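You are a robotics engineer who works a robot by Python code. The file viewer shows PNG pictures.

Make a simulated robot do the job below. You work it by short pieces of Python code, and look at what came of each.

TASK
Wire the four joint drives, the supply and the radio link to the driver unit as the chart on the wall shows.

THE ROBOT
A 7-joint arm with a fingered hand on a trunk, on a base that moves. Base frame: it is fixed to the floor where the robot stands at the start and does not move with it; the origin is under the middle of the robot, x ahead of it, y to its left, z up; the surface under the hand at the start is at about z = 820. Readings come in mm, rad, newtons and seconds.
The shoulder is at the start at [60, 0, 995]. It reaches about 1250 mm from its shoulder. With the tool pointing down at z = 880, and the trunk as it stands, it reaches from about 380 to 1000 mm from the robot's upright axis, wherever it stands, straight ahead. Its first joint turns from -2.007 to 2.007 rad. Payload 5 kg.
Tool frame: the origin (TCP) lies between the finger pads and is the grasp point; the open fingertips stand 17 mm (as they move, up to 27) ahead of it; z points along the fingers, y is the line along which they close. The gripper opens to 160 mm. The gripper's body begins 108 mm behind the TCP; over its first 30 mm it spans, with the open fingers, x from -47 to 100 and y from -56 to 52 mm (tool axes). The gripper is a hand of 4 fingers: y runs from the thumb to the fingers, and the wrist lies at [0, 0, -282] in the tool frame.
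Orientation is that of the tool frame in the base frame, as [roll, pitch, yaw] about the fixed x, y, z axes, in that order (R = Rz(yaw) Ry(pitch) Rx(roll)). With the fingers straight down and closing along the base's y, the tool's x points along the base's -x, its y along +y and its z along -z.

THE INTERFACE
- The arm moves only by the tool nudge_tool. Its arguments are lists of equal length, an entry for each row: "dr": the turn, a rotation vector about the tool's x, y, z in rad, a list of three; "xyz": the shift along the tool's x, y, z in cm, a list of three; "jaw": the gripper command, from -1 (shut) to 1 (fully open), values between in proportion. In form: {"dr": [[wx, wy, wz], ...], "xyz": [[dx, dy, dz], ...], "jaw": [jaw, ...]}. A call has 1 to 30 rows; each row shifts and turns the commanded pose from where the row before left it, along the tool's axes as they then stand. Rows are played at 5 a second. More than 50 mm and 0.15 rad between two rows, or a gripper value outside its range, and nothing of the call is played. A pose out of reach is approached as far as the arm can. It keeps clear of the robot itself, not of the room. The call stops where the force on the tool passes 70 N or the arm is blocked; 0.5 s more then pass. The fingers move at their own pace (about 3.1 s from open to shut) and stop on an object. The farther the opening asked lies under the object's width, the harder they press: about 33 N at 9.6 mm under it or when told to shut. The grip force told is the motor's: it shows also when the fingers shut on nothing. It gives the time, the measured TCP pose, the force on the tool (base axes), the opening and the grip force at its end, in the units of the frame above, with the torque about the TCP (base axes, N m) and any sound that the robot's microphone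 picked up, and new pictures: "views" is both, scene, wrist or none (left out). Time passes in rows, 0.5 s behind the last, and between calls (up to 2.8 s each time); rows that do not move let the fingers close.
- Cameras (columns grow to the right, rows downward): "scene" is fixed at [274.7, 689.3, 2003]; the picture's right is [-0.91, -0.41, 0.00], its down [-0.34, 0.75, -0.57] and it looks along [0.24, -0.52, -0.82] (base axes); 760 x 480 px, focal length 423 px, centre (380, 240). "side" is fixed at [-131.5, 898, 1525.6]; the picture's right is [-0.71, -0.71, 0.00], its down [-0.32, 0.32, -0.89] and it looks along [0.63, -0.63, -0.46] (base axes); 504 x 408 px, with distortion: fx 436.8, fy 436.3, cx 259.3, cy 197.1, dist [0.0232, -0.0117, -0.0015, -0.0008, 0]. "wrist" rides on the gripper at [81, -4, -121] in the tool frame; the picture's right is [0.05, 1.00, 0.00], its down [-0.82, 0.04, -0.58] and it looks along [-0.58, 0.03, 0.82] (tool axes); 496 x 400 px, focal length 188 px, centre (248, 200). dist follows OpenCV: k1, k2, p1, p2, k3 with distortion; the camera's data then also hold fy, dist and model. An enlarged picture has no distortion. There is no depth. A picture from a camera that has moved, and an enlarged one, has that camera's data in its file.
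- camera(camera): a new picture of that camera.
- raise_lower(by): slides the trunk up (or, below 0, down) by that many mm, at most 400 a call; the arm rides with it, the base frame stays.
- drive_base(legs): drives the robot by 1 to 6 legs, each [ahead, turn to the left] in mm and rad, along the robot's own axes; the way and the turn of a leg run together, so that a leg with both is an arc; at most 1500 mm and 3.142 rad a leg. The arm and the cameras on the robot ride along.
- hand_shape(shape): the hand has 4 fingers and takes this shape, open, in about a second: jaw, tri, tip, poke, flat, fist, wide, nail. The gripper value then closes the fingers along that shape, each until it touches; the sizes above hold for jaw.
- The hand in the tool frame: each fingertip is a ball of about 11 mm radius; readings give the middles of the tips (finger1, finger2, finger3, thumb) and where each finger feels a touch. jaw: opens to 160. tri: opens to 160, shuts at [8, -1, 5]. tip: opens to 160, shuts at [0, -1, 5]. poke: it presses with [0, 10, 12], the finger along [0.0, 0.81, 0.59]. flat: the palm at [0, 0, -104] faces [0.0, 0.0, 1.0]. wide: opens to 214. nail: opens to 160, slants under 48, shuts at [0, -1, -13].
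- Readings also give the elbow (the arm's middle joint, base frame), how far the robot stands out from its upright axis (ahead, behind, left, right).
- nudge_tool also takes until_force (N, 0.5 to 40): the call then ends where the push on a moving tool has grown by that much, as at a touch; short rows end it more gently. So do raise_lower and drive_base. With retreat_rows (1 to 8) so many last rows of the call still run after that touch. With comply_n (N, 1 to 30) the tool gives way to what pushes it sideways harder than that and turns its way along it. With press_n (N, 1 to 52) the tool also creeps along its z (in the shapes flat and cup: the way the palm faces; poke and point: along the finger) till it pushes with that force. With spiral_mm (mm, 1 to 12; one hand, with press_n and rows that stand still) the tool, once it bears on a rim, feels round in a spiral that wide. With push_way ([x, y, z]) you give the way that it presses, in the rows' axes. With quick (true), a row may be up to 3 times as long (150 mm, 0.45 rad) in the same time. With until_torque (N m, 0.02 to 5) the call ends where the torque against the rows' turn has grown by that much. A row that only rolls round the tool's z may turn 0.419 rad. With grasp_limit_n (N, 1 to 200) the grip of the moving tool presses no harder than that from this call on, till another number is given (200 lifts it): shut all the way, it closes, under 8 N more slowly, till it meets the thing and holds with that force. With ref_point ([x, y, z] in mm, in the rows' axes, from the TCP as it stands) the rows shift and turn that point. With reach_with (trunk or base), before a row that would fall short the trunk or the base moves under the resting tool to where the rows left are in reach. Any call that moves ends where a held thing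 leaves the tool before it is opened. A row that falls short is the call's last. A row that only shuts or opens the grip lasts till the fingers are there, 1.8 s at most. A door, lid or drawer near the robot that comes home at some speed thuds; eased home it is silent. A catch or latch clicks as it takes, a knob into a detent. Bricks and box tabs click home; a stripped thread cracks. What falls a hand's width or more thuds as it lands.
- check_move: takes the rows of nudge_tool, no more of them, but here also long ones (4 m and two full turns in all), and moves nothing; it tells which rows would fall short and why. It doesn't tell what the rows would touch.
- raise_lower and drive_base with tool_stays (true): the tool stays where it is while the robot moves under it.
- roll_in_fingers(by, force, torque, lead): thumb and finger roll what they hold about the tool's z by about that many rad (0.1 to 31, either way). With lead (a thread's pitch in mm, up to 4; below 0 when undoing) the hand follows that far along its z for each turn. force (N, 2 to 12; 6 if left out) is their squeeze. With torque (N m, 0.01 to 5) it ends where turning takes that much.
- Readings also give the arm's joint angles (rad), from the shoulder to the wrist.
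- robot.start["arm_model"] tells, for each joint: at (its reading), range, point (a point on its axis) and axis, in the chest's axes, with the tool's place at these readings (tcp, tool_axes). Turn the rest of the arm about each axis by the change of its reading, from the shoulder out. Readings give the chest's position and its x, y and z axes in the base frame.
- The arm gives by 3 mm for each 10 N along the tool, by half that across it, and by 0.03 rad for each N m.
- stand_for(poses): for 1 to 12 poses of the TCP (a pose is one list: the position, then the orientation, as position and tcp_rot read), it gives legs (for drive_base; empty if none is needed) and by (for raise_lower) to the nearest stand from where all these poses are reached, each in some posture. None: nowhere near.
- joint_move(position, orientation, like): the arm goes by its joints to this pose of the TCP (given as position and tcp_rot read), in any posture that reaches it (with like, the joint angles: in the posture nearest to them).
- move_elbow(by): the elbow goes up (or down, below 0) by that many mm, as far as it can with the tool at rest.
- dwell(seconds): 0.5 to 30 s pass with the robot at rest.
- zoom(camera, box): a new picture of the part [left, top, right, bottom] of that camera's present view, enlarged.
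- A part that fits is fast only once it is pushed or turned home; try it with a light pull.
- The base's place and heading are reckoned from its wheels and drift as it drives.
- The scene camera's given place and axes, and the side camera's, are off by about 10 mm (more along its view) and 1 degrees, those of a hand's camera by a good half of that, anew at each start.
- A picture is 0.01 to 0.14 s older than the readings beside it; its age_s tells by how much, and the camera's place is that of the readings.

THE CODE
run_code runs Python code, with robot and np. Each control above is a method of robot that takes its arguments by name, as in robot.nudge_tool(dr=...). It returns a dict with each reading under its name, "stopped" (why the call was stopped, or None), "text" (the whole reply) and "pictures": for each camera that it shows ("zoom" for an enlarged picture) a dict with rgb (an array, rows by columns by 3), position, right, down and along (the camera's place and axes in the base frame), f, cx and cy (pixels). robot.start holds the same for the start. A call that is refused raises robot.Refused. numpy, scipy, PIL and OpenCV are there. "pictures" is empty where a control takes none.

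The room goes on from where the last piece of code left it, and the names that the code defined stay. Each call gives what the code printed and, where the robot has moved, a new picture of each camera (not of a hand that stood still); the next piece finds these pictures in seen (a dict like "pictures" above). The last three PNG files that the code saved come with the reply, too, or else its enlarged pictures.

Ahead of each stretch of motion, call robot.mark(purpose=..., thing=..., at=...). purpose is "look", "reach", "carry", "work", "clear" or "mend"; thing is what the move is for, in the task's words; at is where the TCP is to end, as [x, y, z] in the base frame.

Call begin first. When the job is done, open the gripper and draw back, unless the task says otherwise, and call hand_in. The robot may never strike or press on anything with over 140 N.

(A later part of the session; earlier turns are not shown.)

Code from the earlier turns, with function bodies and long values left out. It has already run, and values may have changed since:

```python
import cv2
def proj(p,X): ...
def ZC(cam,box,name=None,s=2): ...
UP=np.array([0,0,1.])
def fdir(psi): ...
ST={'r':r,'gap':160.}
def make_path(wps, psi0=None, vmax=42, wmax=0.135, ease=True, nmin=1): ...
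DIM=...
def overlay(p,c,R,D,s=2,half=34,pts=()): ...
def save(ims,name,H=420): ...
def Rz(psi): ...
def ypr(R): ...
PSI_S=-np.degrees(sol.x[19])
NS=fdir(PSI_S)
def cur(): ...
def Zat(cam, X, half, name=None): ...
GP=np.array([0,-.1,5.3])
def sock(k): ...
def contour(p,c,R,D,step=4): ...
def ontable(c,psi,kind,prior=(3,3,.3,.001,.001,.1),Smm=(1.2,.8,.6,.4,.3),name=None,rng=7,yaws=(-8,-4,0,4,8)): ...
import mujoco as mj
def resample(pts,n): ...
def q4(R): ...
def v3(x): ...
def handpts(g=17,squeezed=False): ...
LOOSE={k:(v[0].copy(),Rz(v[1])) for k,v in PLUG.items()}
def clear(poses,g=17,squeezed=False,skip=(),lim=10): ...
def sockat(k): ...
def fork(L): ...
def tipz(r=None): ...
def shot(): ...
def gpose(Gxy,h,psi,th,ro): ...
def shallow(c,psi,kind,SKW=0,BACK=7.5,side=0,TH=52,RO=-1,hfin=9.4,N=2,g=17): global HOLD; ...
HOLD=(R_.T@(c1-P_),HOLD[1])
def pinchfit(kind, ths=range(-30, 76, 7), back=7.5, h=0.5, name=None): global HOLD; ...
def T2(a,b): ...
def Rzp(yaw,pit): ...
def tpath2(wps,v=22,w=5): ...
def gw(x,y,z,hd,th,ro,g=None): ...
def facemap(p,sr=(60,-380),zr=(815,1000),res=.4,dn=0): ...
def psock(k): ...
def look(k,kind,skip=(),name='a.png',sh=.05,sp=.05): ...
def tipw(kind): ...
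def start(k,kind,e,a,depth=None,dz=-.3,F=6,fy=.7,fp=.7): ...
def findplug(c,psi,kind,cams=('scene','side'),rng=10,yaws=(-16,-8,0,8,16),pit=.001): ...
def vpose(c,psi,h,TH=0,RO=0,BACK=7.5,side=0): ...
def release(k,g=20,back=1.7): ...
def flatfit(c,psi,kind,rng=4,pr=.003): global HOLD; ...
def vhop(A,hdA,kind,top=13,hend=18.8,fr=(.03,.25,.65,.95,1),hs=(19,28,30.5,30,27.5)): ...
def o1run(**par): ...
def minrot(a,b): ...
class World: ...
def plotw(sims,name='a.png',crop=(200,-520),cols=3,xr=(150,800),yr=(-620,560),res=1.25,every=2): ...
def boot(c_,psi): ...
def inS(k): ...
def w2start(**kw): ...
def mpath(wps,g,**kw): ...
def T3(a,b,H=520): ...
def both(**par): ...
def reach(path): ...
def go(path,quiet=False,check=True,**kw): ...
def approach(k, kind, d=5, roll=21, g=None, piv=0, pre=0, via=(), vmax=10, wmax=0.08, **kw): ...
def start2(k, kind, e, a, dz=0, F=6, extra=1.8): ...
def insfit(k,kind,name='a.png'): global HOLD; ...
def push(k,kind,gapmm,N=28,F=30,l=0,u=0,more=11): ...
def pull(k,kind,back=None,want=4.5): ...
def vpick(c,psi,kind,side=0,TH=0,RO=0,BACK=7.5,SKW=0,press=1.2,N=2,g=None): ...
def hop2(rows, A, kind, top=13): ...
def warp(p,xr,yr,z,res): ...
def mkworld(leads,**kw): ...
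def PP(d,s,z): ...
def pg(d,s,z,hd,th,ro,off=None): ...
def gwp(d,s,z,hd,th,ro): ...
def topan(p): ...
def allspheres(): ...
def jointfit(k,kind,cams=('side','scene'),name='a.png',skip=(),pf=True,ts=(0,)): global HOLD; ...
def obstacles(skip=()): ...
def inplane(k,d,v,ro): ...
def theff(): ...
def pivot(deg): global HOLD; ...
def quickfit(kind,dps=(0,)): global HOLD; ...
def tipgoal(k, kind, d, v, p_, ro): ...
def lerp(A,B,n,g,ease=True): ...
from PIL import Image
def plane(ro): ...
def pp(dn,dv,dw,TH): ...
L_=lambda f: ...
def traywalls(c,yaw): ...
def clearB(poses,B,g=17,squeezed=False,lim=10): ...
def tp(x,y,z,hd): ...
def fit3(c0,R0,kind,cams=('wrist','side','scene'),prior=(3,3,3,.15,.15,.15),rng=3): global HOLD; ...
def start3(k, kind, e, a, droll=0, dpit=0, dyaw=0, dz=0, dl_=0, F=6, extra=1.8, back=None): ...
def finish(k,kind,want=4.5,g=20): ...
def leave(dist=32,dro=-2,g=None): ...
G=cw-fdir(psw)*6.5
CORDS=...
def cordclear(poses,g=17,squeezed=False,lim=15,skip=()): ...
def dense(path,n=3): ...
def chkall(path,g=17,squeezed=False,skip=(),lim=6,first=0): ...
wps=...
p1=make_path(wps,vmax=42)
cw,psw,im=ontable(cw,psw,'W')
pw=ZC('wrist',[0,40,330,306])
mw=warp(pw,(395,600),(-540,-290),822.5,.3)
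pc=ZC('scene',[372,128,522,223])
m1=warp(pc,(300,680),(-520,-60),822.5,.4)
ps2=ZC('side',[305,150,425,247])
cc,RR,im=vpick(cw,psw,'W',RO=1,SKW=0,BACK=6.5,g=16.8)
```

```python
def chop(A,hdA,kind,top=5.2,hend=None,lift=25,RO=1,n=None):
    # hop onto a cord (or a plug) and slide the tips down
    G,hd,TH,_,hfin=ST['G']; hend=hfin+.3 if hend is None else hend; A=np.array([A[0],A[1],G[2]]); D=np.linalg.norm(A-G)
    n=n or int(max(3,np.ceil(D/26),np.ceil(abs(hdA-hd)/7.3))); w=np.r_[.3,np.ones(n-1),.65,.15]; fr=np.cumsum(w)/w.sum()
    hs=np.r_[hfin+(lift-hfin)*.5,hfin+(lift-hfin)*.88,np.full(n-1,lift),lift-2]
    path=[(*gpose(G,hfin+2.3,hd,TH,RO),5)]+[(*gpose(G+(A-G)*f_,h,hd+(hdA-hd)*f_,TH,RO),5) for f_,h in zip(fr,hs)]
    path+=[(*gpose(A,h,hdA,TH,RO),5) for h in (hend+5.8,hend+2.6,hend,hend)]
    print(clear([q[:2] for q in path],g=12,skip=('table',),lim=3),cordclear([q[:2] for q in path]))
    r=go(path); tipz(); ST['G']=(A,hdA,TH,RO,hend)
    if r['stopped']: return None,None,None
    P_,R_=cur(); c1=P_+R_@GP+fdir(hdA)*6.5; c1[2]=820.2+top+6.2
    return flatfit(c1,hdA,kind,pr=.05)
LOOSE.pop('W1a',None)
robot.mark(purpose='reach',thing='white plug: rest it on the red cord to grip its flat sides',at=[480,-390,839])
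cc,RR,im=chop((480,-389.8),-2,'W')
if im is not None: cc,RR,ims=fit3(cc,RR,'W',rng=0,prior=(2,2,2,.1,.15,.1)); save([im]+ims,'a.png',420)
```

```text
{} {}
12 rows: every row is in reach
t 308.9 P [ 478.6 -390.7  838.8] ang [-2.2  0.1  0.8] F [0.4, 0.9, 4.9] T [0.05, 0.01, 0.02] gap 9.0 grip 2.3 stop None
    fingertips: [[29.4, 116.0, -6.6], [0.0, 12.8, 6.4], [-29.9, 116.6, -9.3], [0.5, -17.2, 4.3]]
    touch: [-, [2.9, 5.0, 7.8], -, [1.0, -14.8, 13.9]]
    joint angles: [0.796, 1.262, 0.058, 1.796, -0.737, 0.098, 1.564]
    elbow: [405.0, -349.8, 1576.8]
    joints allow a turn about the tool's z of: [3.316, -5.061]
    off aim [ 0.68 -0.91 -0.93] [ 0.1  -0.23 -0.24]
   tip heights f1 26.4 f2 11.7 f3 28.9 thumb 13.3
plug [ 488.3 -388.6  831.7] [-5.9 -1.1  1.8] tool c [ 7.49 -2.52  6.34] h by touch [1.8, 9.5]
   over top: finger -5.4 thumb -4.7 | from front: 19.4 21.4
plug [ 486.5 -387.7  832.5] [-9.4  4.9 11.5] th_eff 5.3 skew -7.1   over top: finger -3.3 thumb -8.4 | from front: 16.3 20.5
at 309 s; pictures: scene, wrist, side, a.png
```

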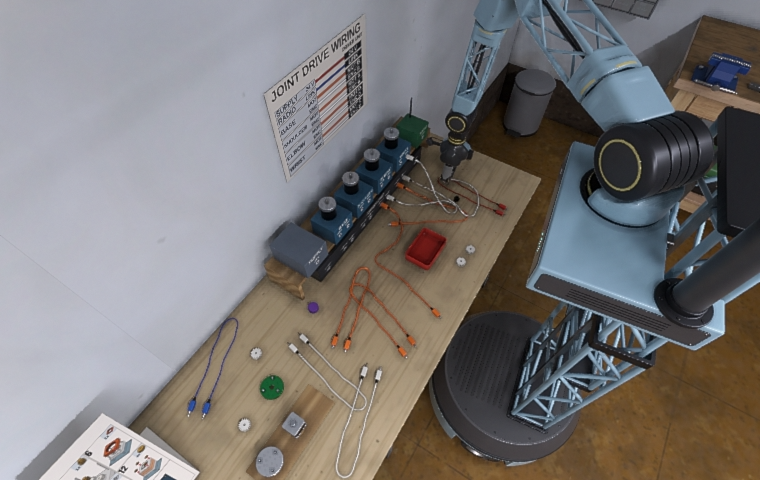

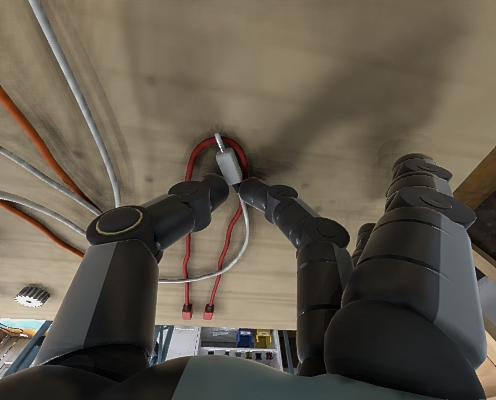

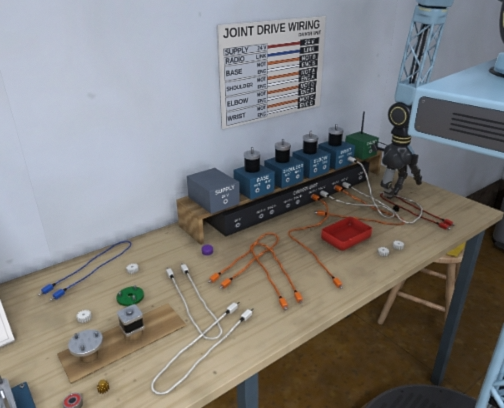

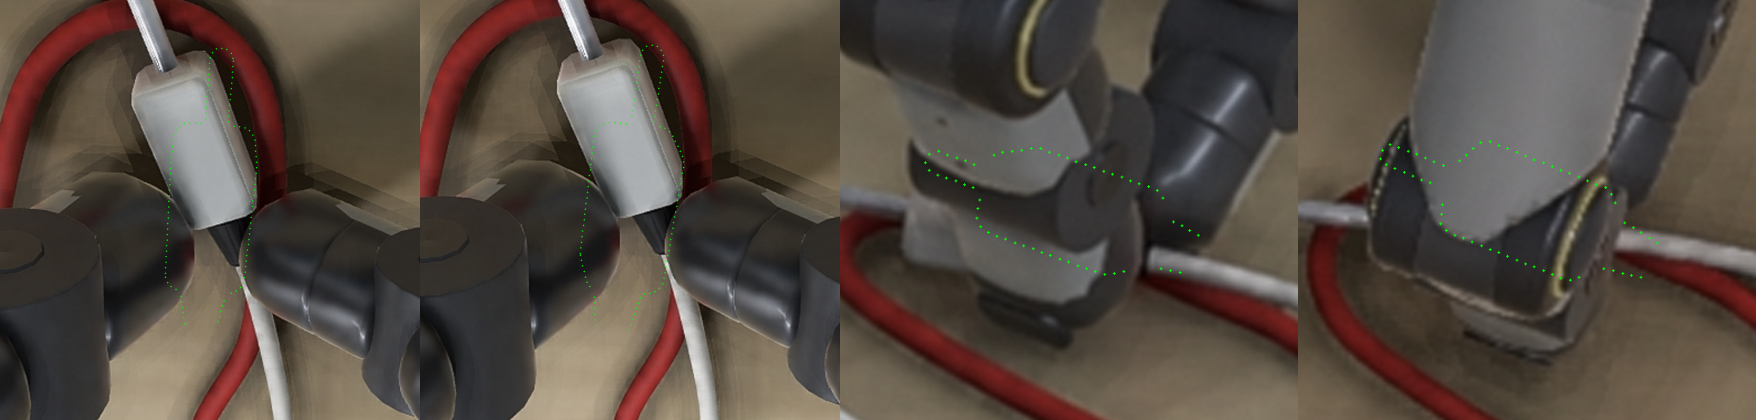

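```python
c1,ps1,im=ontable(np.array([497,-384,826.7]),17,'W',prior=(4,4,1,.02,.05,.15),rng=6)
pw=ZC('wrist',[130,80,350,257]); mw=warp(pw,(420,560),(-450,-320),822.6,.2); save([im,mw],'a.png',700)
pc=ZC('scene',[412,150,512,213]); m1=warp(pc,(330,560),(-480,-260),822.6,.3); Image.fromarray(m1).save('b.png')
```

```text
on table [ 497.37 -386.59  825.6 ] [17.6 -2.5  1.3]
at 309 s; pictures: a.png, b.png
```

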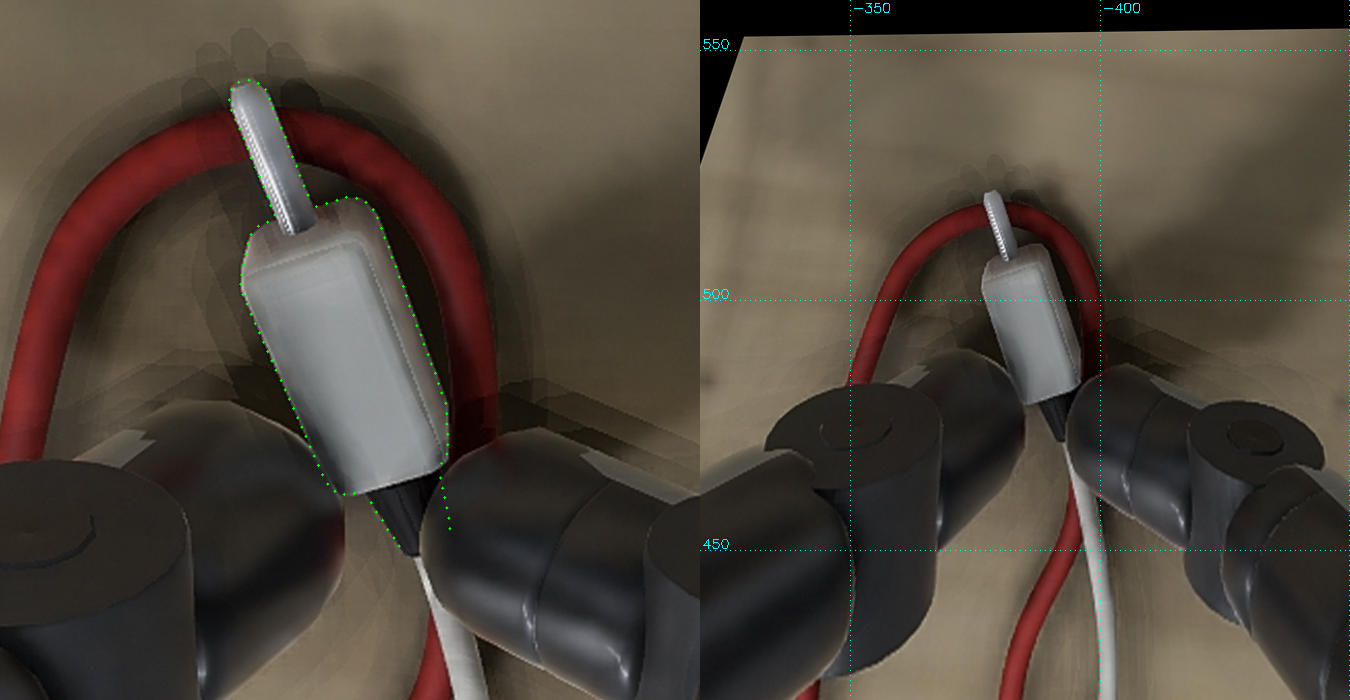

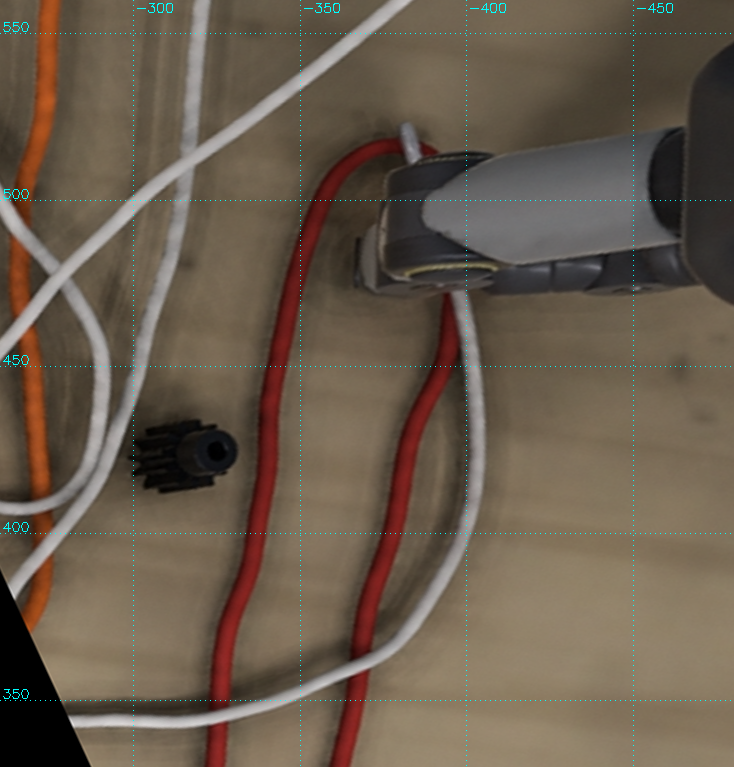

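```python
def toy(alpha,back,lat,sharp=False,mu=.4,N=2,rc=2.65,pinch=19.5,hth=13.6,hf=11.9,lp=14,rp=1.72,show=False):
    # pinch at origin, plug along +x; cord crosses at angle alpha, 'back' mm behind the pinch, 'lat' mm to the left
    if sharp: body='<geom name="pl" type="box" size=".013 .0065 .0065" mass=".005"/>'; mesh=''
    else:
        V=[]; r=2.7
        for sx in(-1,1):
          for sy in(-1,1):
            for sz in(-1,1):
              for a_ in np.linspace(0,np.pi/2,4):
                for b_ in np.linspace(0,np.pi/2,4): V.append([sx*(13-r+r*np.sin(b_)),sy*(6.5-r+r*np.cos(a_)*np.cos(b_)),sz*(6.5-r+r*np.sin(a_)*np.cos(b_))])
        mesh='<mesh name="m" vertex="%s"/>'%' '.join('%.5f'%x for x in (np.array(V)/1000).ravel()); body='<geom name="pl" type="mesh" mesh="m" mass=".005"/>'
    d=fdir(alpha); o=np.array([-back,lat,rc])-d*87.5; ch=f'<body pos="{v3(o/1000)}" quat="{v3(q4(Rz(alpha)))}"><freejoint/><geom type="capsule" size="{rc/1e3}" fromto="0 0 0 .025 0 0" mass=".0005"/>'
    for i in range(6): ch+=f'<body pos=".025 0 0"><joint type="ball" stiffness=".005" damping=".001" armature="1e-6"/><geom type="capsule" size="{rc/1e3}" fromto="0 0 0 .025 0 0" mass=".0005"/>'
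    ch+='</body>'*7; z0=2*rc+1
    fg=lambda nm,y,h,r: f'<body pos="0 {y/1e3} {(h+z0)/1e3}"><joint name="{nm}" type="slide" axis="0 {-np.sign(y)} 0" damping="60" armature=".05"/><geom type="sphere" size="{r/1e3}" mass=".03" priority="2" condim="4" friction="1 .001 .0001" solref=".012 1" solimp=".8 .99 .003"/></body>'
    xml=f'''<mujoco><option timestep=".001" integrator="implicitfast" cone="elliptic" impratio="10"><flag multiccd="enable"/></option><asset>{mesh}</asset><default><geom friction="{mu}" solref=".004 1" solimp=".95 .99 .001"/></default><worldbody><geom type="plane" size="1 1 .1"/>{ch}
    <body name="p" pos="{(pinch-13)/1e3} 0 {(6.5+z0)/1e3}"><freejoint/>{body}<geom type="capsule" size="{rp/1e3}" fromto=".012 0 0 {(13+lp-rp)/1e3} 0 0" mass=".0004"/><geom type="capsule" size=".0033" fromto="-.013 0 0 -.02 0 0" mass=".0006"/></body>
    <body name="h" gravcomp="1"><joint name="z" type="slide" axis="0 0 1" damping="300"/><geom size=".001" pos="0 0 .2" mass="1" contype="0" conaffinity="0"/>{fg('t',18,hth,11.5)}{fg('f',-17,hf,10.5)}</body></worldbody>
    <equality><joint joint1="t" joint2="f" solref=".02 1"/></equality><actuator><position joint="z" kp="8000"/><position joint="t" kp="3000" forcerange="-{N} {N}"/><position joint="f" kp="3000" forcerange="-{N} {N}"/></actuator></mujoco>'''
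    m=mj.MjModel.from_xml_string(xml); D=mj.MjData(m); D.ctrl[1:]=.0045; g=m.opt.gravity.copy(); m.opt.gravity[:]=0; mj.mj_step(m,D,120); m.opt.gravity[:]=g; D.ctrl[1:]=.0045
    for i in range(900): D.ctrl[0]=-z0/1e3*min(1,i/450); mj.mj_step(m,D)
    R=D.body('p').xmat.reshape(3,3).copy(); c=D.body('p').xpos*1000; mid=np.array([0,0,(hth+hf)/2+z0+D.joint('z').qpos[0]*1000]); e=R.T@(mid-c)
    return 'top %+.1f front %.0f p %+.0f r %+.0f y %+.0f'%(e[2]-6.5,13-e[0],*ypr(R)[[1,2,0]])
for sharp in (False,True):
  for mu in (.3,.7):
    print('sharp',sharp,'mu',mu)
    for al,bk,lt in ((0,0,0),(0,0,-1.5),(0,0,1.5),(25,3,0),(-25,3,0),(35,3,0),(-35,3,0),(-35,0,0),(-35,6,0),(48,2,0),(-48,2,0)): print('  ',al,bk,lt,toy(al,bk,lt,sharp,mu))
```

```text
sharp False mu 0.3
   0 0 0 top -5.4 front 20 p -0 r +2 y -0
   0 0 -1.5 top -5.0 front 20 p -1 r -5 y -0
   0 0 1.5 top -5.0 front 20 p -1 r +7 y +0
   25 3 0 top -5.1 front 20 p +3 r +6 y +0
   -25 3 0 top -5.1 front 19 p +2 r -4 y +0
   35 3 0 top -4.9 front 20 p +7 r +9 y +1
   -35 3 0 top -4.7 front 19 p +6 r -8 y -1
   -35 0 0 top -5.4 front 19 p -1 r +1 y -0
   -35 6 0 top -4.0 front 19 p +8 r -11 y -1
   48 2 0 top -5.0 front 20 p +7 r +6 y +1
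   -48 2 0 top -4.9 front 19 p +5 r -4 y -2
sharp False mu 0.7
   0 0 0 top -5.4 front 20 p -0 r +2 y -0
   0 0 -1.5 top -5.0 front 20 p -1 r -5 y -0
   0 0 1.5 top -5.0 front 20 p -1 r +7 y +0
   25 3 0 top -5.1 front 19 p +3 r +6 y +0
   -25 3 0 top -5.1 front 19 p +2 r -4 y +0
   35 3 0 top -4.9 front 19 p +6 r +9 y +1
   -35 3 0 top -4.7 front 19 p +6 r -8 y -1
   -35 0 0 top -5.4 front 19 p -1 r +2 y -0
   -35 6 0 top -4.0 front 19 p +8 r -11 y -1
   48 2 0 top -5.0 front 20 p +7 r +6 y +1
   -48 2 0 top -4.9 front 19 p +5 r -4 y -2
sharp True mu 0.3
   0 0 0 top -5.4 front 20 p -0 r +3 y +0
   0 0 -1.5 top -5.4 front 20 p -0 r +1 y -0
   0 0 1.5 top -5.3 front 20 p -0 r +5 y +0
   25 3 0 top -5.3 front 19 p +2 r +4 y +0
   -25 3 0 top -5.4 front 20 p -1 r +1 y -0
   35 3 0 top -5.3 front 19 p +3 r +5 y +0
   -35 3 0 top -5.4 front 19 p -0 r +0 y +0
   -35 0 0 top -5.4 front 20 p -2 r +3 y +0
   -35 6 0 top -4.9 front 19 p +3 r -4 y -1
   48 2 0 top -5.2 front 19 p +6 r +5 y +0
   -48 2 0 top -5.3 front 19 p +1 r -0 y -0
sharp True mu 0.7
   0 0 0 top -5.4 front 20 p -0 r +3 y +0
   0 0 -1.5 top -5.4 front 20 p -0 r +1 y -0
   0 0 1.5 top -5.3 front 20 p -0 r +5 y +0
   25 3 0 top -5.3 front 19 p +2 r +4 y +0
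   -25 3 0 top -5.4 front 19 p -1 r +1 y -0
   35 3 0 top -5.2 front 19 p +3 r +5 y +1
   -35 3 0 top -5.4 front 19 p +0 r +0 y +0
   -35 0 0 top -5.4 front 19 p -2 r +3 y +0
   -35 6 0 top -4.9 front 19 p +3 r -4 y -1
   48 2 0 top -5.2 front 19 p +7 r +5 y +0
   -48 2 0 top -5.3 front 19 p +1 r -0 y -0
at 309 s; pictures: none, as the robot has not moved
```

```python
robot.mark(purpose='mend',thing='white plug slid out of the pinch: grip it again',at=[491,-389,839])
G0,hd0,_,_,h0=ST['G']; off=np.array([.7,-.8,0]); Gp=c1-fdir(ps1)*6.0-off+np.cross(UP,fdir(ps1))*.5; hd=ps1-2
rows=[(G0,h0+1,hd0,16.8),(G0,h0+6,hd0,16.8),(G0+(Gp-G0)*.3,24,hd0+6,16.8),(G0+(Gp-G0)*.7,25,hd0+12.5,16.8),(Gp,23,hd,16.8),(Gp,18,hd,16.8),(Gp,14.8,hd,16.8),(Gp,13.0,hd,16.8),(Gp,13.0,hd,16.8),(Gp,13.0,hd,3),(Gp,13,hd,3),(Gp,13,hd,3)]
path=[(*gpose(g_,h,a_,0,1),gg) for g_,h,a_,gg in rows]
r=go(path,grasp_limit_n=5); ST['G']=(Gp,hd,0,1,13.0); tipz()
cc,RR,im=flatfit(c1,ps1,'W',pr=.03)
pw=ZC('wrist',[130,80,350,257]); mw=warp(pw,(420,560),(-450,-320),822.6,.2); save([im,mw],'a.png',700)
```

```text
12 rows: every row is in reach
t 313.8 P [ 489.  -388.   839.7] ang [15.8 -0.   1. ] F [0.3, 0.8, 1.6] T [0.03, 0.0, 0.02] gap 10.4 grip 4.9 stop None
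    mean force: [-0.04, 0.11, 2.2]
    fingertips: [[29.7, 107.8, -2.1], [-0.7, 13.6, 5.8], [-29.9, 102.8, 0.6], [-0.2, -17.9, 3.8]]
    touch: [-, [0.1, 5.0, 6.3], -, [-0.1, -9.8, 8.4]]
    joint angles: [0.805, 1.265, 0.087, 1.784, -0.86, 0.119, 1.372]
    elbow: [402.6, -349.7, 1574.4]
    joints allow a turn about the tool's z of: [3.665, -4.712]
    off aim [ 0.03 -1.49 -0.25] [-0.   -0.19  0.17]
   tip heights f1 22.2 f2 12.5 f3 19.2 thumb 13.9
plug [ 496.7 -385.3  827.1] [17.6 -1.6  3.2] tool c [ 6.54 -1.83 11.13] h by touch [1.2, 4.0]
   over top: finger -0.1 thumb -0.4 | from front: 19.9 18.9
at 314 s; pictures: scene, wrist, side, a.png
```

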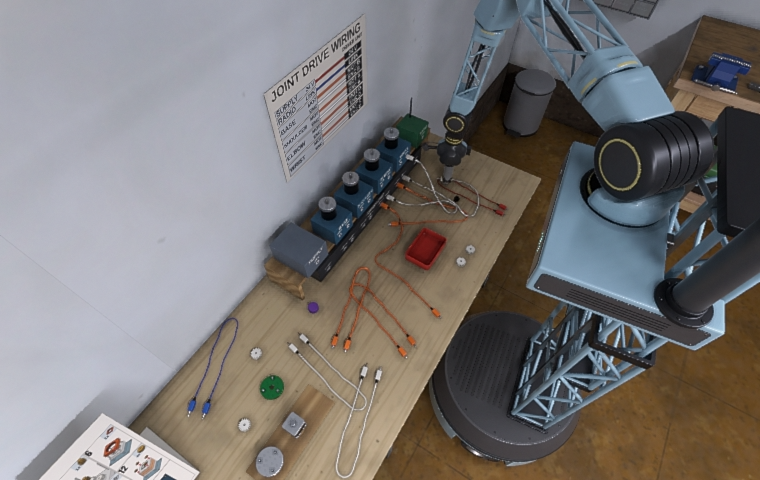

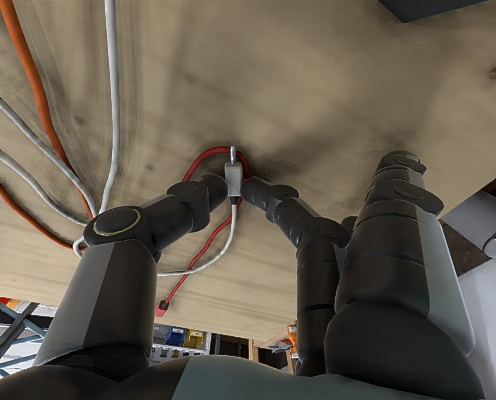

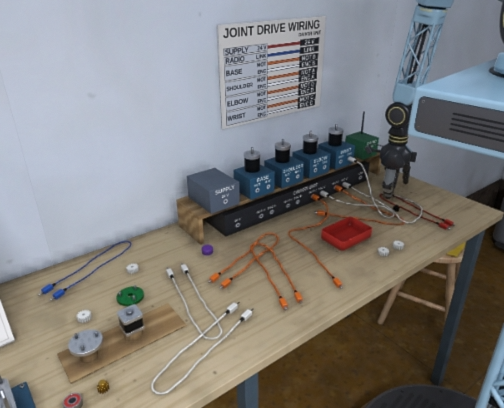

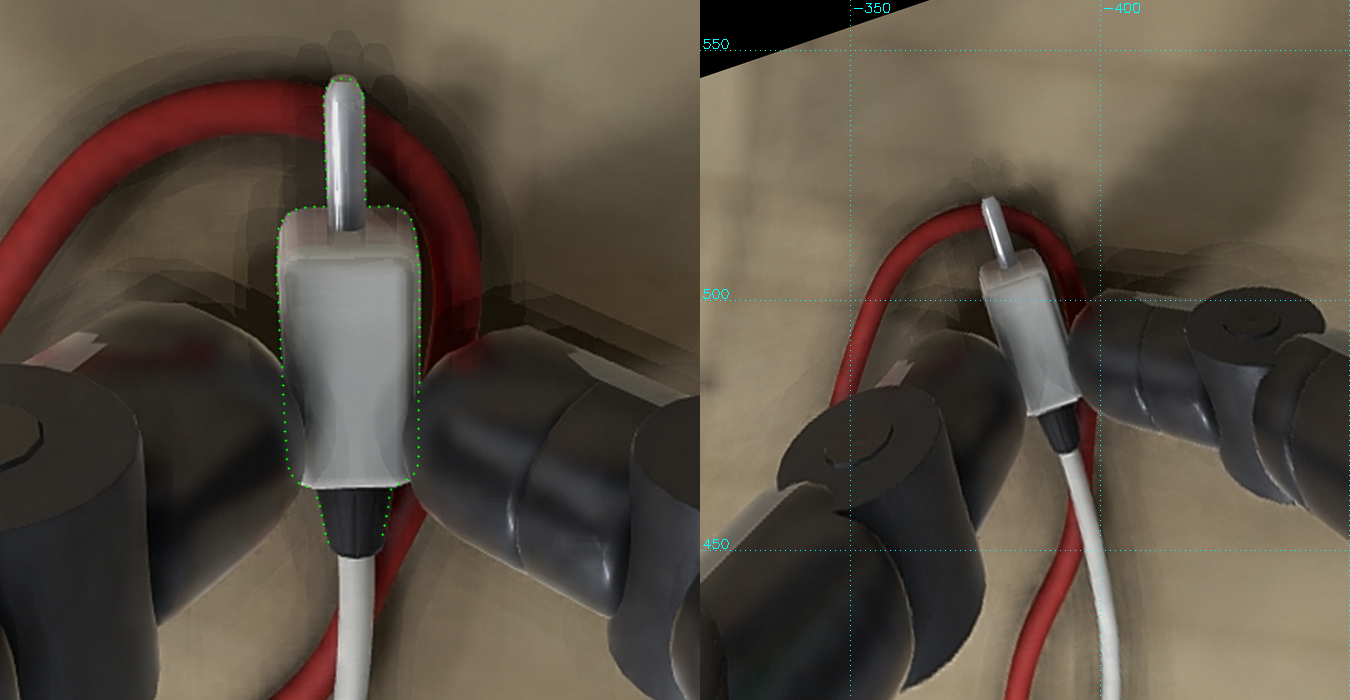

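```python
robot.mark(purpose='reach',thing='white plug: rest it on the red cord to grip its flat sides',at=[490,-397,843])
Gp,hd,_,_,h0=ST['G']; dv=np.array([.3,-8.8,0])
path=[(*gpose(Gp+dv*f_,h,hd-2*f_,0,1),3) for f_,h in ((-.05,18.5),(.25,22),(.9,21.5),(1,18.5),(1,16.8))]
r=go(path,grasp_limit_n=3); ST['G']=(Gp+dv,hd-2,0,1,h0); tipz()
P_,R_=cur(); c2=P_+R_@HOLD[0]; c2[2]=831.8; cc,RR,im=flatfit(c2,hd,'W',pr=.06)
pw=ZC('wrist',[130,80,350,257]); mw=warp(pw,(420,560),(-450,-320),822.6,.2); save([im,mw],'a.png',700)
```

```text
t 315.2 P [ 490.4 -395.5  840.7] ang [14.  0.  1.] F [1.2, -0.8, 0.5] T [0.03, 0.04, 0.01] gap 9.4 grip 2.8 stop None
    fingertips: [[30.4, 110.5, -5.1], [-0.7, 13.6, 5.8], [-29.6, 110.2, -4.1], [-0.2, -17.9, 3.8]]
    touch: [-, [-0.5, 5.4, 4.9], -, [-0.1, -7.4, 5.3]]
    joint angles: [0.824, 1.264, 0.096, 1.773, -0.843, 0.134, 1.37]
    elbow: [397.5, -354.7, 1574.3]
    joints allow a turn about the tool's z of: [3.491, -4.712]
    off aim [-0.08 -0.75 -1.36] [-0.01 -0.12  0.34]
   tip heights f1 27.9 f2 15.2 f3 26.8 thumb 16.6
plug [ 498.2 -393.4  832. ] [14.  -4.3  4.1] tool c [ 7.75 -1.57  8.88] h by touch [-0.1, 0.6]
   over top: finger -1.7 thumb -2.5 | from front: 20.5 20.4
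at 315 s; pictures: scene, wrist, side, a.png
```

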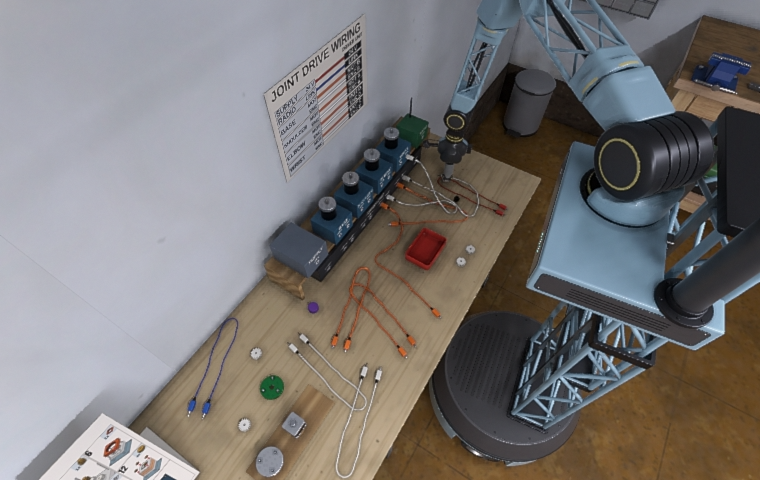

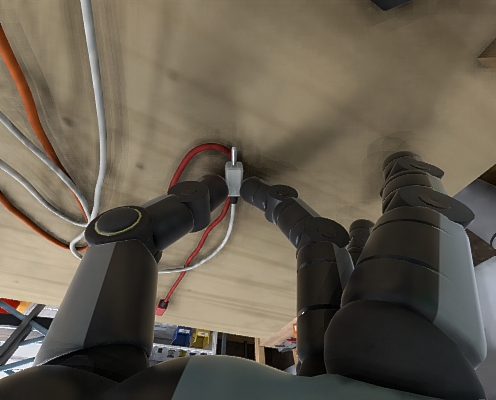

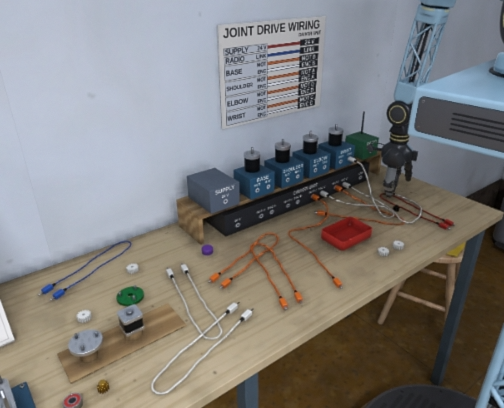

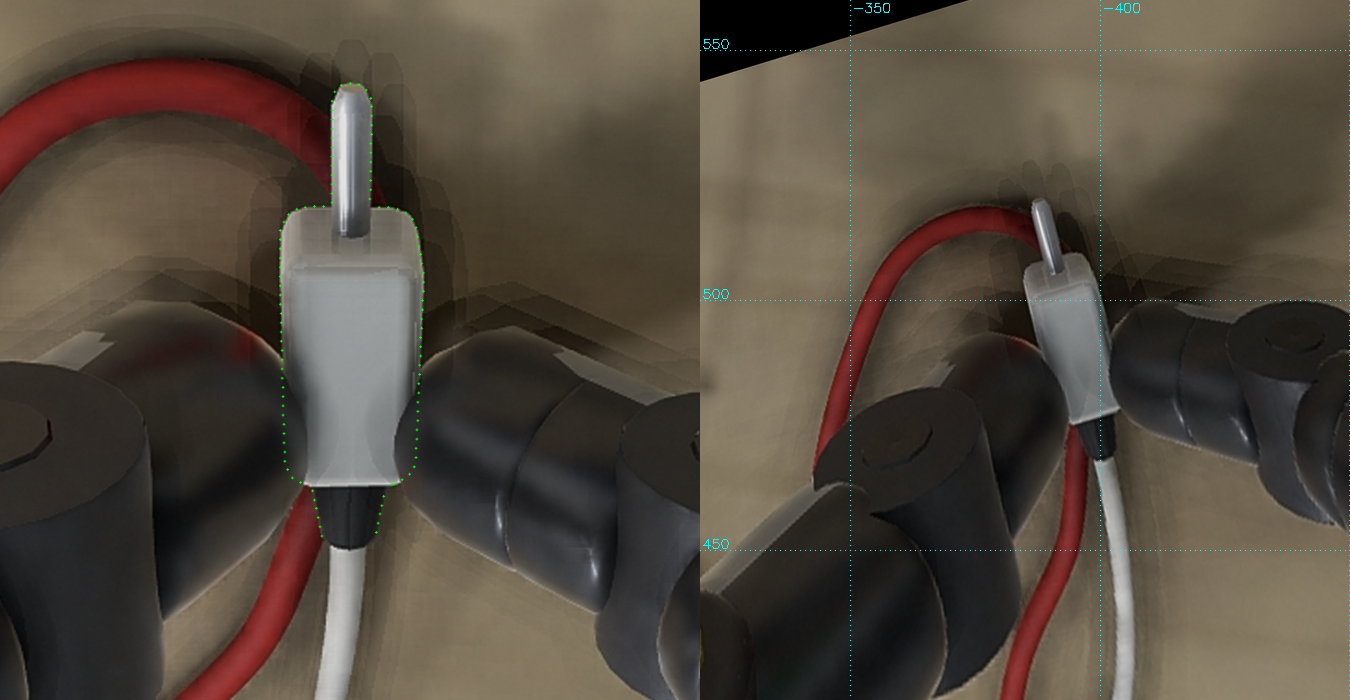

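```python
Gp,hd,_,_,h0=ST['G']
path=[(*gpose(Gp+fdir(hd)*f_,h,hd,0,1),3) for f_,h in ((0,15.6),(.3,14.2),(.5,13.2),(.5,13.2))]
r=go(path,grasp_limit_n=2); tipz()
P_,R_=cur(); cc,RR,im=flatfit(cc,hd,'W',pr=.06)
pw=ZC('wrist',[130,80,350,257]); mw=warp(pw,(420,560),(-450,-320),822.6,.2); save([im,mw],'a.png',700)
```

```text
t 316.4 P [ 490.5 -396.4  837.7] ang [14.   0.   0.8] F [-0.7, 0.8, 4.6] T [0.04, 0.02, -0.01] gap 8.8 grip 2.3 stop None
    fingertips: [[30.1, 114.5, -5.6], [0.6, 13.0, 6.3], [-30.1, 113.4, -6.5], [0.2, -16.8, 4.7]]
    touch: [-, [0.4, 6.3, 5.2], -, [-0.6, -14.6, 13.7]]
    joint angles: [0.824, 1.269, 0.098, 1.768, -0.843, 0.136, 1.368]
    elbow: [394.6, -358.7, 1575.1]
    joints allow a turn about the tool's z of: [3.491, -4.712]
    off aim [-0.31 -0.46 -1.29] [ 0.04 -0.05  0.33]
   tip heights f1 24.8 f2 11.1 f3 25.6 thumb 12.2
plug [ 500.  -393.3  831.4] [13.3 -6.7  3.4] tool c [ 9.15 -0.91  5.97] h by touch [-0.6, 8.7]
   over top: finger -4.4 thumb -4.7 | from front: 21.9 22.1
at 316 s; pictures: scene, wrist, side, a.png
```

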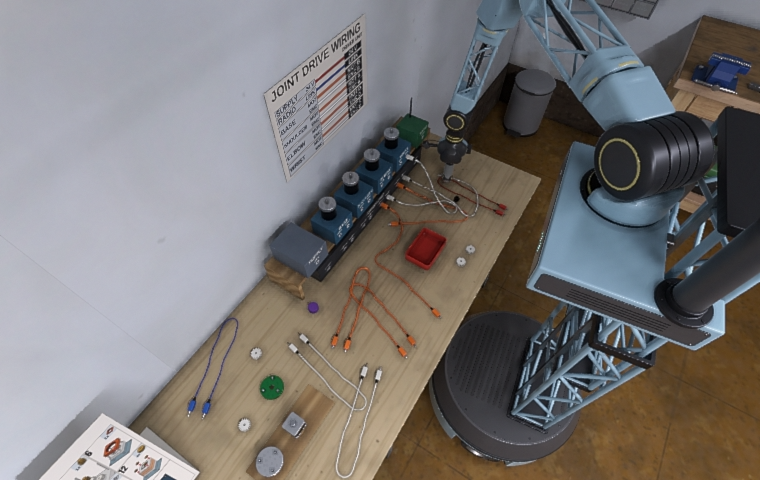

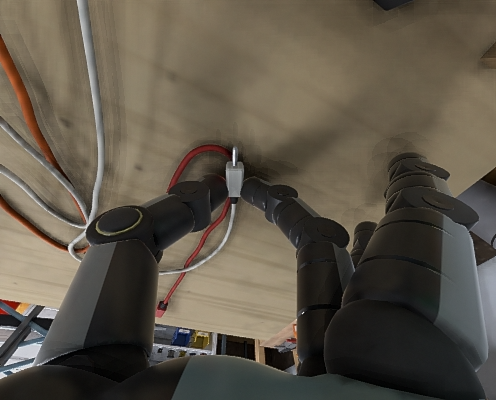

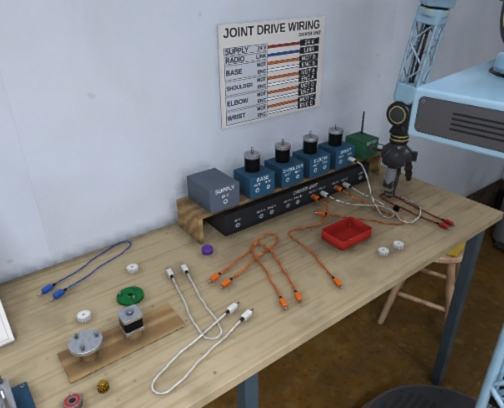

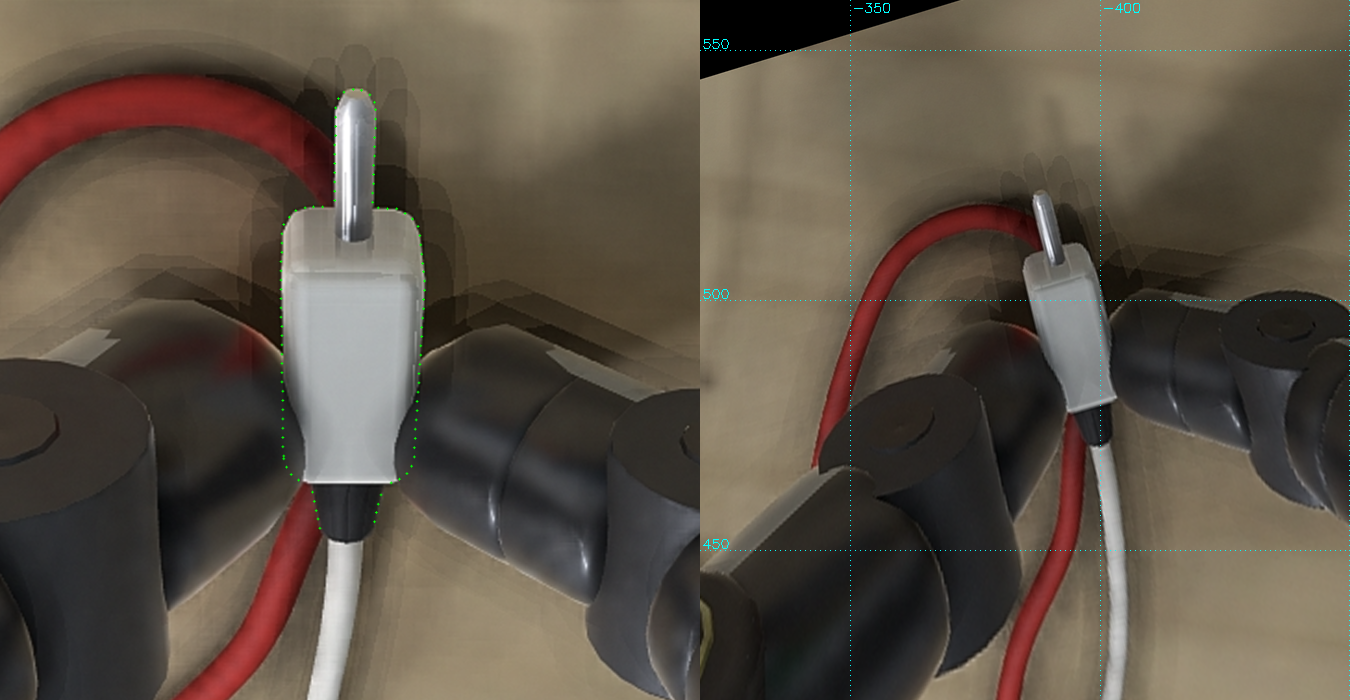

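```python
pc=ZC('scene',[372,128,522,223]); ps2=ZC('side',[305,150,425,247]); save([ps2['rgb'],pc['rgb']],'a.png',520)
```

```text
at 316 s; pictures: a.png
```

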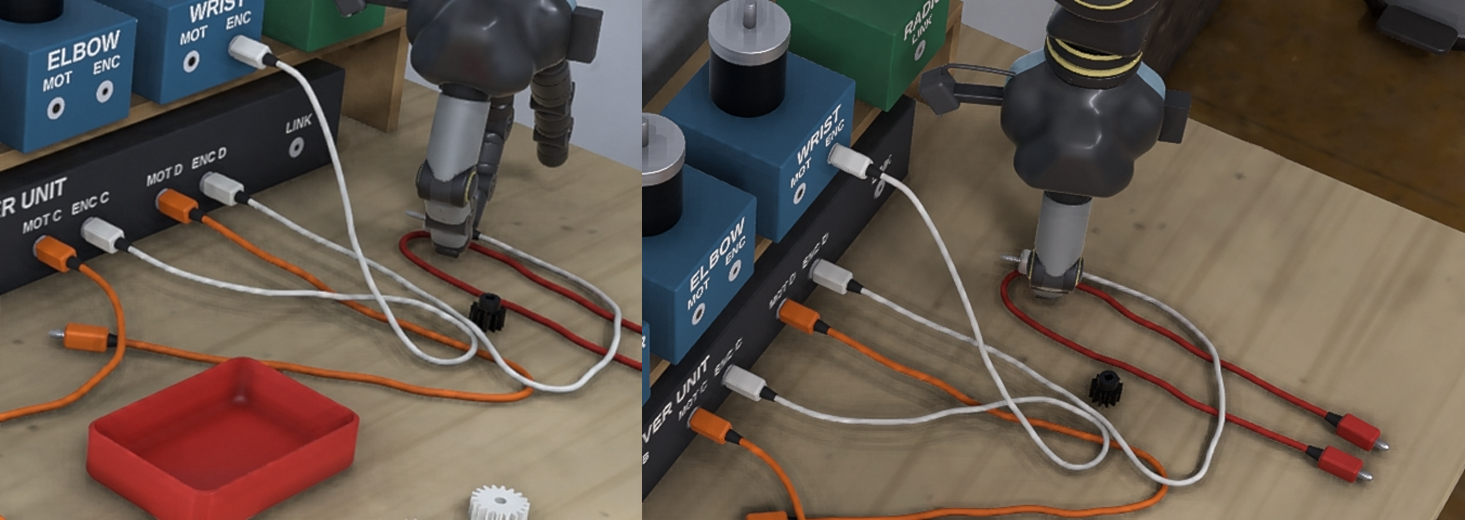

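```python
def ray(p,u,v):
    d=p['right']*(u-p['cx'])/p['f']+p['down']*(v-p['cy'])/p['f']+p['along']; return d/np.linalg.norm(d)
def tripoly(A,B,H=520,zr=(820,1000)):
    # A: points in the side picture, B: in the scene picture (as laid side by side)
    s1=ps2['rgb'].shape[0]/H; s2=pc['rgb'].shape[0]/H; w1=ps2['rgb'].shape[1]/s1
    A=np.array(A,float)*s1; t=np.linspace(0,len(A)-1,400); Ad=np.stack([np.interp(t,np.arange(len(A)),A[:,j]) for j in (0,1)],1); out=[]
    for b in B:
        d=ray(pc,(b[0]-w1)*s2,b[1]*s2); zs=np.arange(*zr,.5); X=pc['position']+d*((zs-pc['position'][2])/d[2])[:,None]
        e=np.linalg.norm(proj(ps2,X)[:,None]-Ad[None],axis=2).min(1); out.append(np.r_[X[e.argmin()],e.min()])
    return np.array(out)
X=tripoly([(278,64),(300,78),(320,120),(340,180),(355,245),(380,300),(410,345),(445,361)],[(880,175),(905,192),(935,235),(960,290),(985,350),(1015,410),(1050,455)]); print(X.round())
CORDS['W2up']=X[:,:3]
W0=mkworld(['W1','W2'])
W0.put('W2',Rz(PSI_S),[boot(inS('WE')[0],PSI_S),*X[1:,:3],(408,-265,827),(420,-289,827),(455,-292,827),(490,-258,828),(540,-222,832),(590,-200,840),boot(inS('dEC')[0],PSI_S)],Rz(PSI_S))
W0.put('W1',Rz(13),[boot(cc,13),(440,-404,826),(390,-397,824),(355,-365,827),(343,-320,825),(345,-285,824),(375,-270,825),(420,-291,824),(470,-303,826),(540,-305,836),boot(inS('dED')[0],PSI_S)],Rz(PSI_S))
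W0.fix('W2b',*inS('dEC')); W0.fix('W2a',*inS('WE')); W0.fix('W1b',*inS('dED')); W0.fix('W1a',cc,Rz(13)); W0.step(500); W0.hits={}
S=sock('EE'); c0=(*cc,13,0); c1_=(556,-402,839,-5,-5)
V={'a':[c0,c1_,(560,-395,900,-8,0),(555,-360,985,-5,0),(570,-270,985,-3,0),(*(S-NS*45+UP*5),-8,0),(*(S-NS*13),-8,0)],
   'b':[c0,c1_,(550,-400,920,-8,0),(530,-370,1030,-5,0),(550,-270,1030,-3,0),(*(S-NS*50+UP*15),-8,0),(*(S-NS*13),-8,0)]}
sims=[(W0,'now')]
for k,w in V.items():
    W=fork(W0); W.run('W1a',tpath2(w,v=28)); W.step(300); W.report(['W1a'],k); sims.append((W,k))
plotw(sims,crop=(-50,-520))
```

```text
[[ 597. -324.  937.    1.]
 [ 577. -317.  938.    0.]
 [ 558. -332.  892.    0.]
 [ 529. -306.  878.    0.]
 [ 505. -300.  838.    0.]
 [ 466. -242.  860.    0.]
 [ 437. -235.  837.    0.]]
a W1a [ 634 -207  938] [-8  0  0] {'gearK': 0.0}
b W1a [ 634 -207  938] [-8  0  0] {'gearK': 0.014}
at 316 s; pictures: a.png
```

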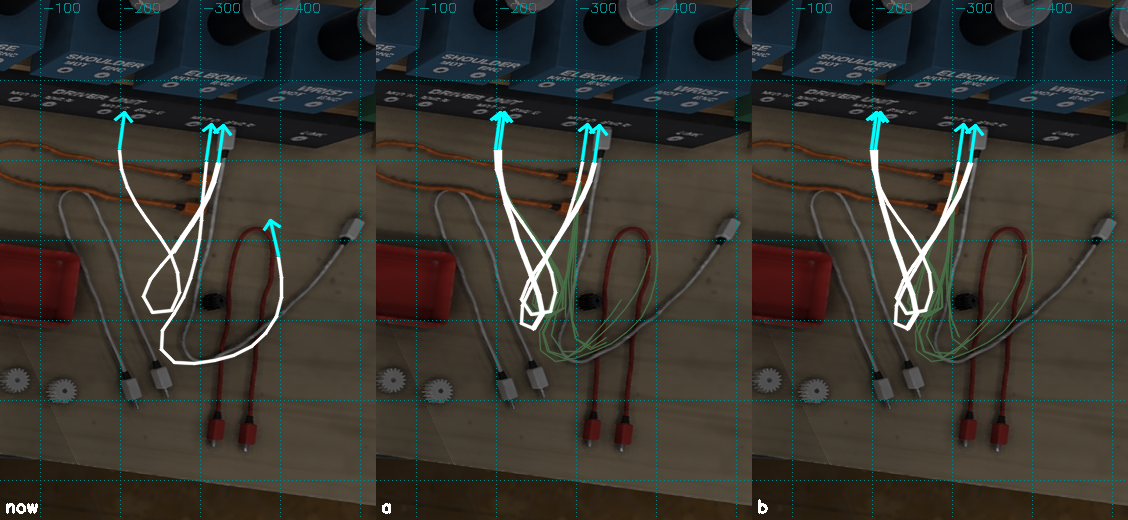

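```python
CORDS['W2up']=np.array([(597,-324,937),(577,-321,933),(555,-317,905),(529,-305,875),(500,-283,850),(466,-255,835),(440,-245,826)],float)
Gp,hd,_,_,h0=ST['G']; Ge=np.array([552,-403,Gp[2]])
fs_=np.cumsum([.4,.9,1,1,1,1,1,1,1,.9,.6]); fs_/=fs_[-1]
path=[(*gpose(Gp,17,hd,0,1),3)]+[(*gpose(Gp+(Ge-Gp)*f_**1.1,21-1.0*f_,hd+(-4-hd)*f_,66*f_,1+10*f_**.8),3) for f_ in fs_]; path+=[path[-1]]
chkall(path,g=10,first=1); chkall(path,g=10,first=1,squeezed=True)
robot.mark(purpose='carry',thing='white plug for ELBOW ENC: tilt the hand behind it',at=sockat('EE'))
r=go(path,grasp_limit_n=1.5); tipz(); pivot(-58); t0,(p_,c_,R__)=quickfit('W',dps=(-12,-6,0,6,12,20)); cc,RR,ims=fit3(c_,R__,'W',rng=0); save(ims,'a.png',450)
```

```text
13 rows {'table/tnail': 2.8, 'table/ttip': 4.5, 'table/tDIP': 4.7} {}
13 rows {'table/tnail': 2.8, 'table/f3': 1.4, 'table/ttip': 4.5, 'table/tDIP': 4.7} {}
13 rows: every row is in reach
t 319.4 P [ 546.7 -402.8  843.3] ang [-3.9 66.3 10.8] F [-1.2, 0.6, -0.3] T [-0.02, 0.0, 0.0] gap 6.4 grip 1.8 stop None
    fingertips: [[29.8, 117.6, -9.0], [0.3, 12.8, 6.3], [-29.9, 117.0, -8.9], [0.0, -15.0, 4.0]]
    touch: [-, [-0.1, 5.1, 5.8], -, [-1.2, -8.7, 3.8]]
    joint angles: [1.028, 1.58, 0.017, 1.803, -0.81, -1.312, 1.164]
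    elbow: [317.8, -428.1, 1409.8]
    joints allow a turn about the tool's z of: [2.443, -3.491]
    off aim [-0.21 -2.32  0.35] [ 0.16 -0.4   0.07]
   tip heights f1 74.9 f2 22.7 f3 21.0 thumb 18.1
quick: score 0.47 th_eff 69.9   over top: finger -4.5 thumb -4.8 | from front: 20.9 21.2
plug [ 561.5 -405.2  834.1] [-0.4 -1.1 -8.3] th_eff 64.7 skew 3.3   over top: finger 0.4 thumb -0.1 | from front: 22.8 22.8
at 321 s; pictures: scene, wrist, side, a.png
```

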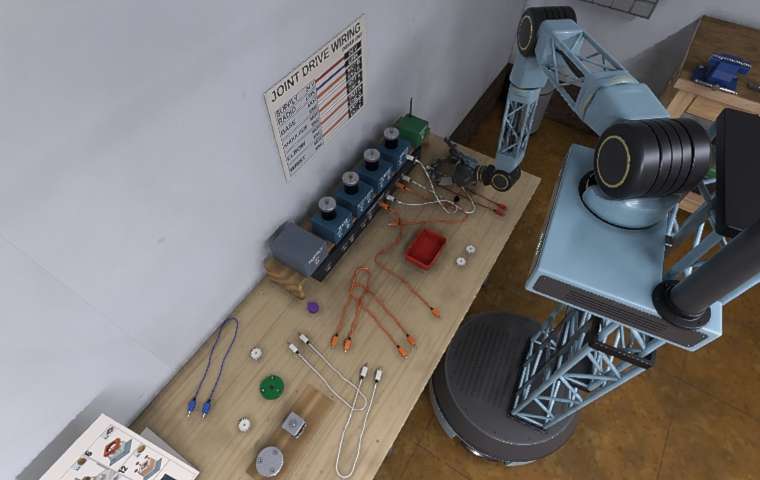

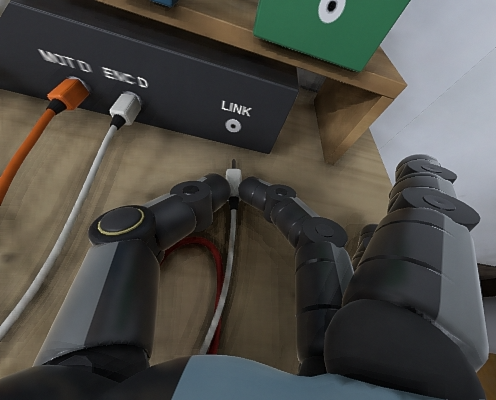

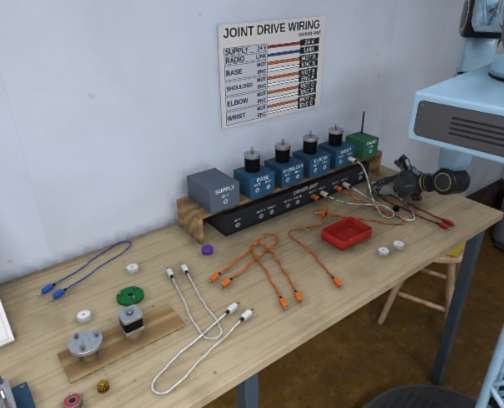

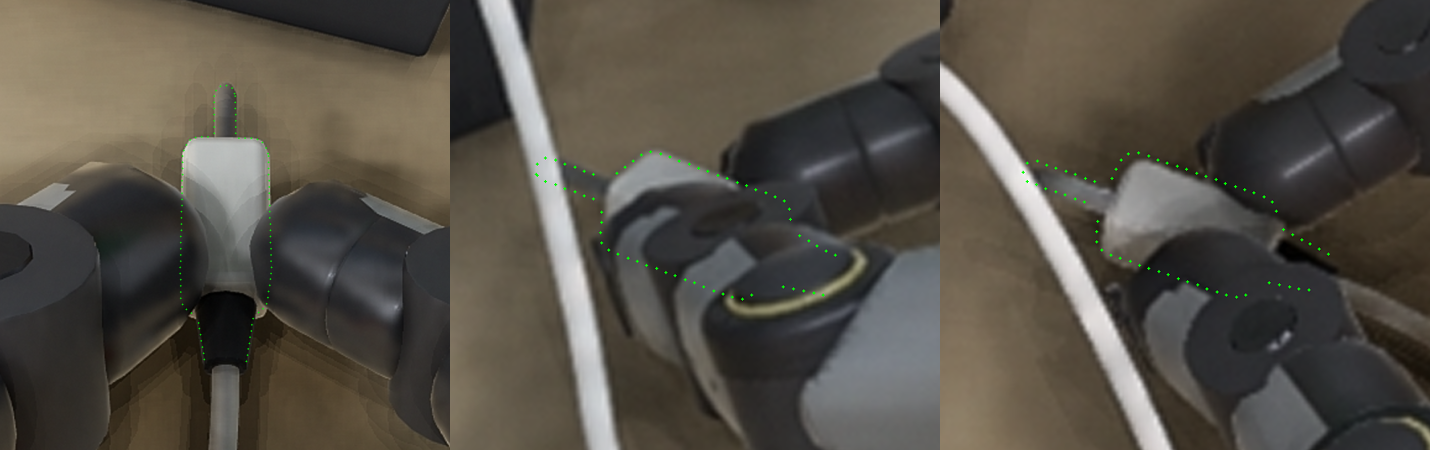

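```python
ims=[]
for cam in ('wrist','side','scene'):
    p=Zat(cam,cc,36 if cam=='wrist' else 25)
    if cam=='wrist': ims.append(overlay(p,cc,RR,DIM['W'])); continue
    s=4; I=cv2.resize(p['rgb'],None,fx=s,fy=s,interpolation=cv2.INTER_CUBIC)
    for X in contour(p,cc,RR,DIM['W'],step=2.5)[:,4:6]: cv2.circle(I,(int(X[0]*s),int(X[1]*s)),1,(0,255,0),-1)
    u,v=(proj(p,cc)*s).astype(int); ims.append(I[max(0,v-220):v+220,max(0,u-240):u+240])
save(ims,'a.png',520)
```

```text
at 324 s; pictures: a.png
```

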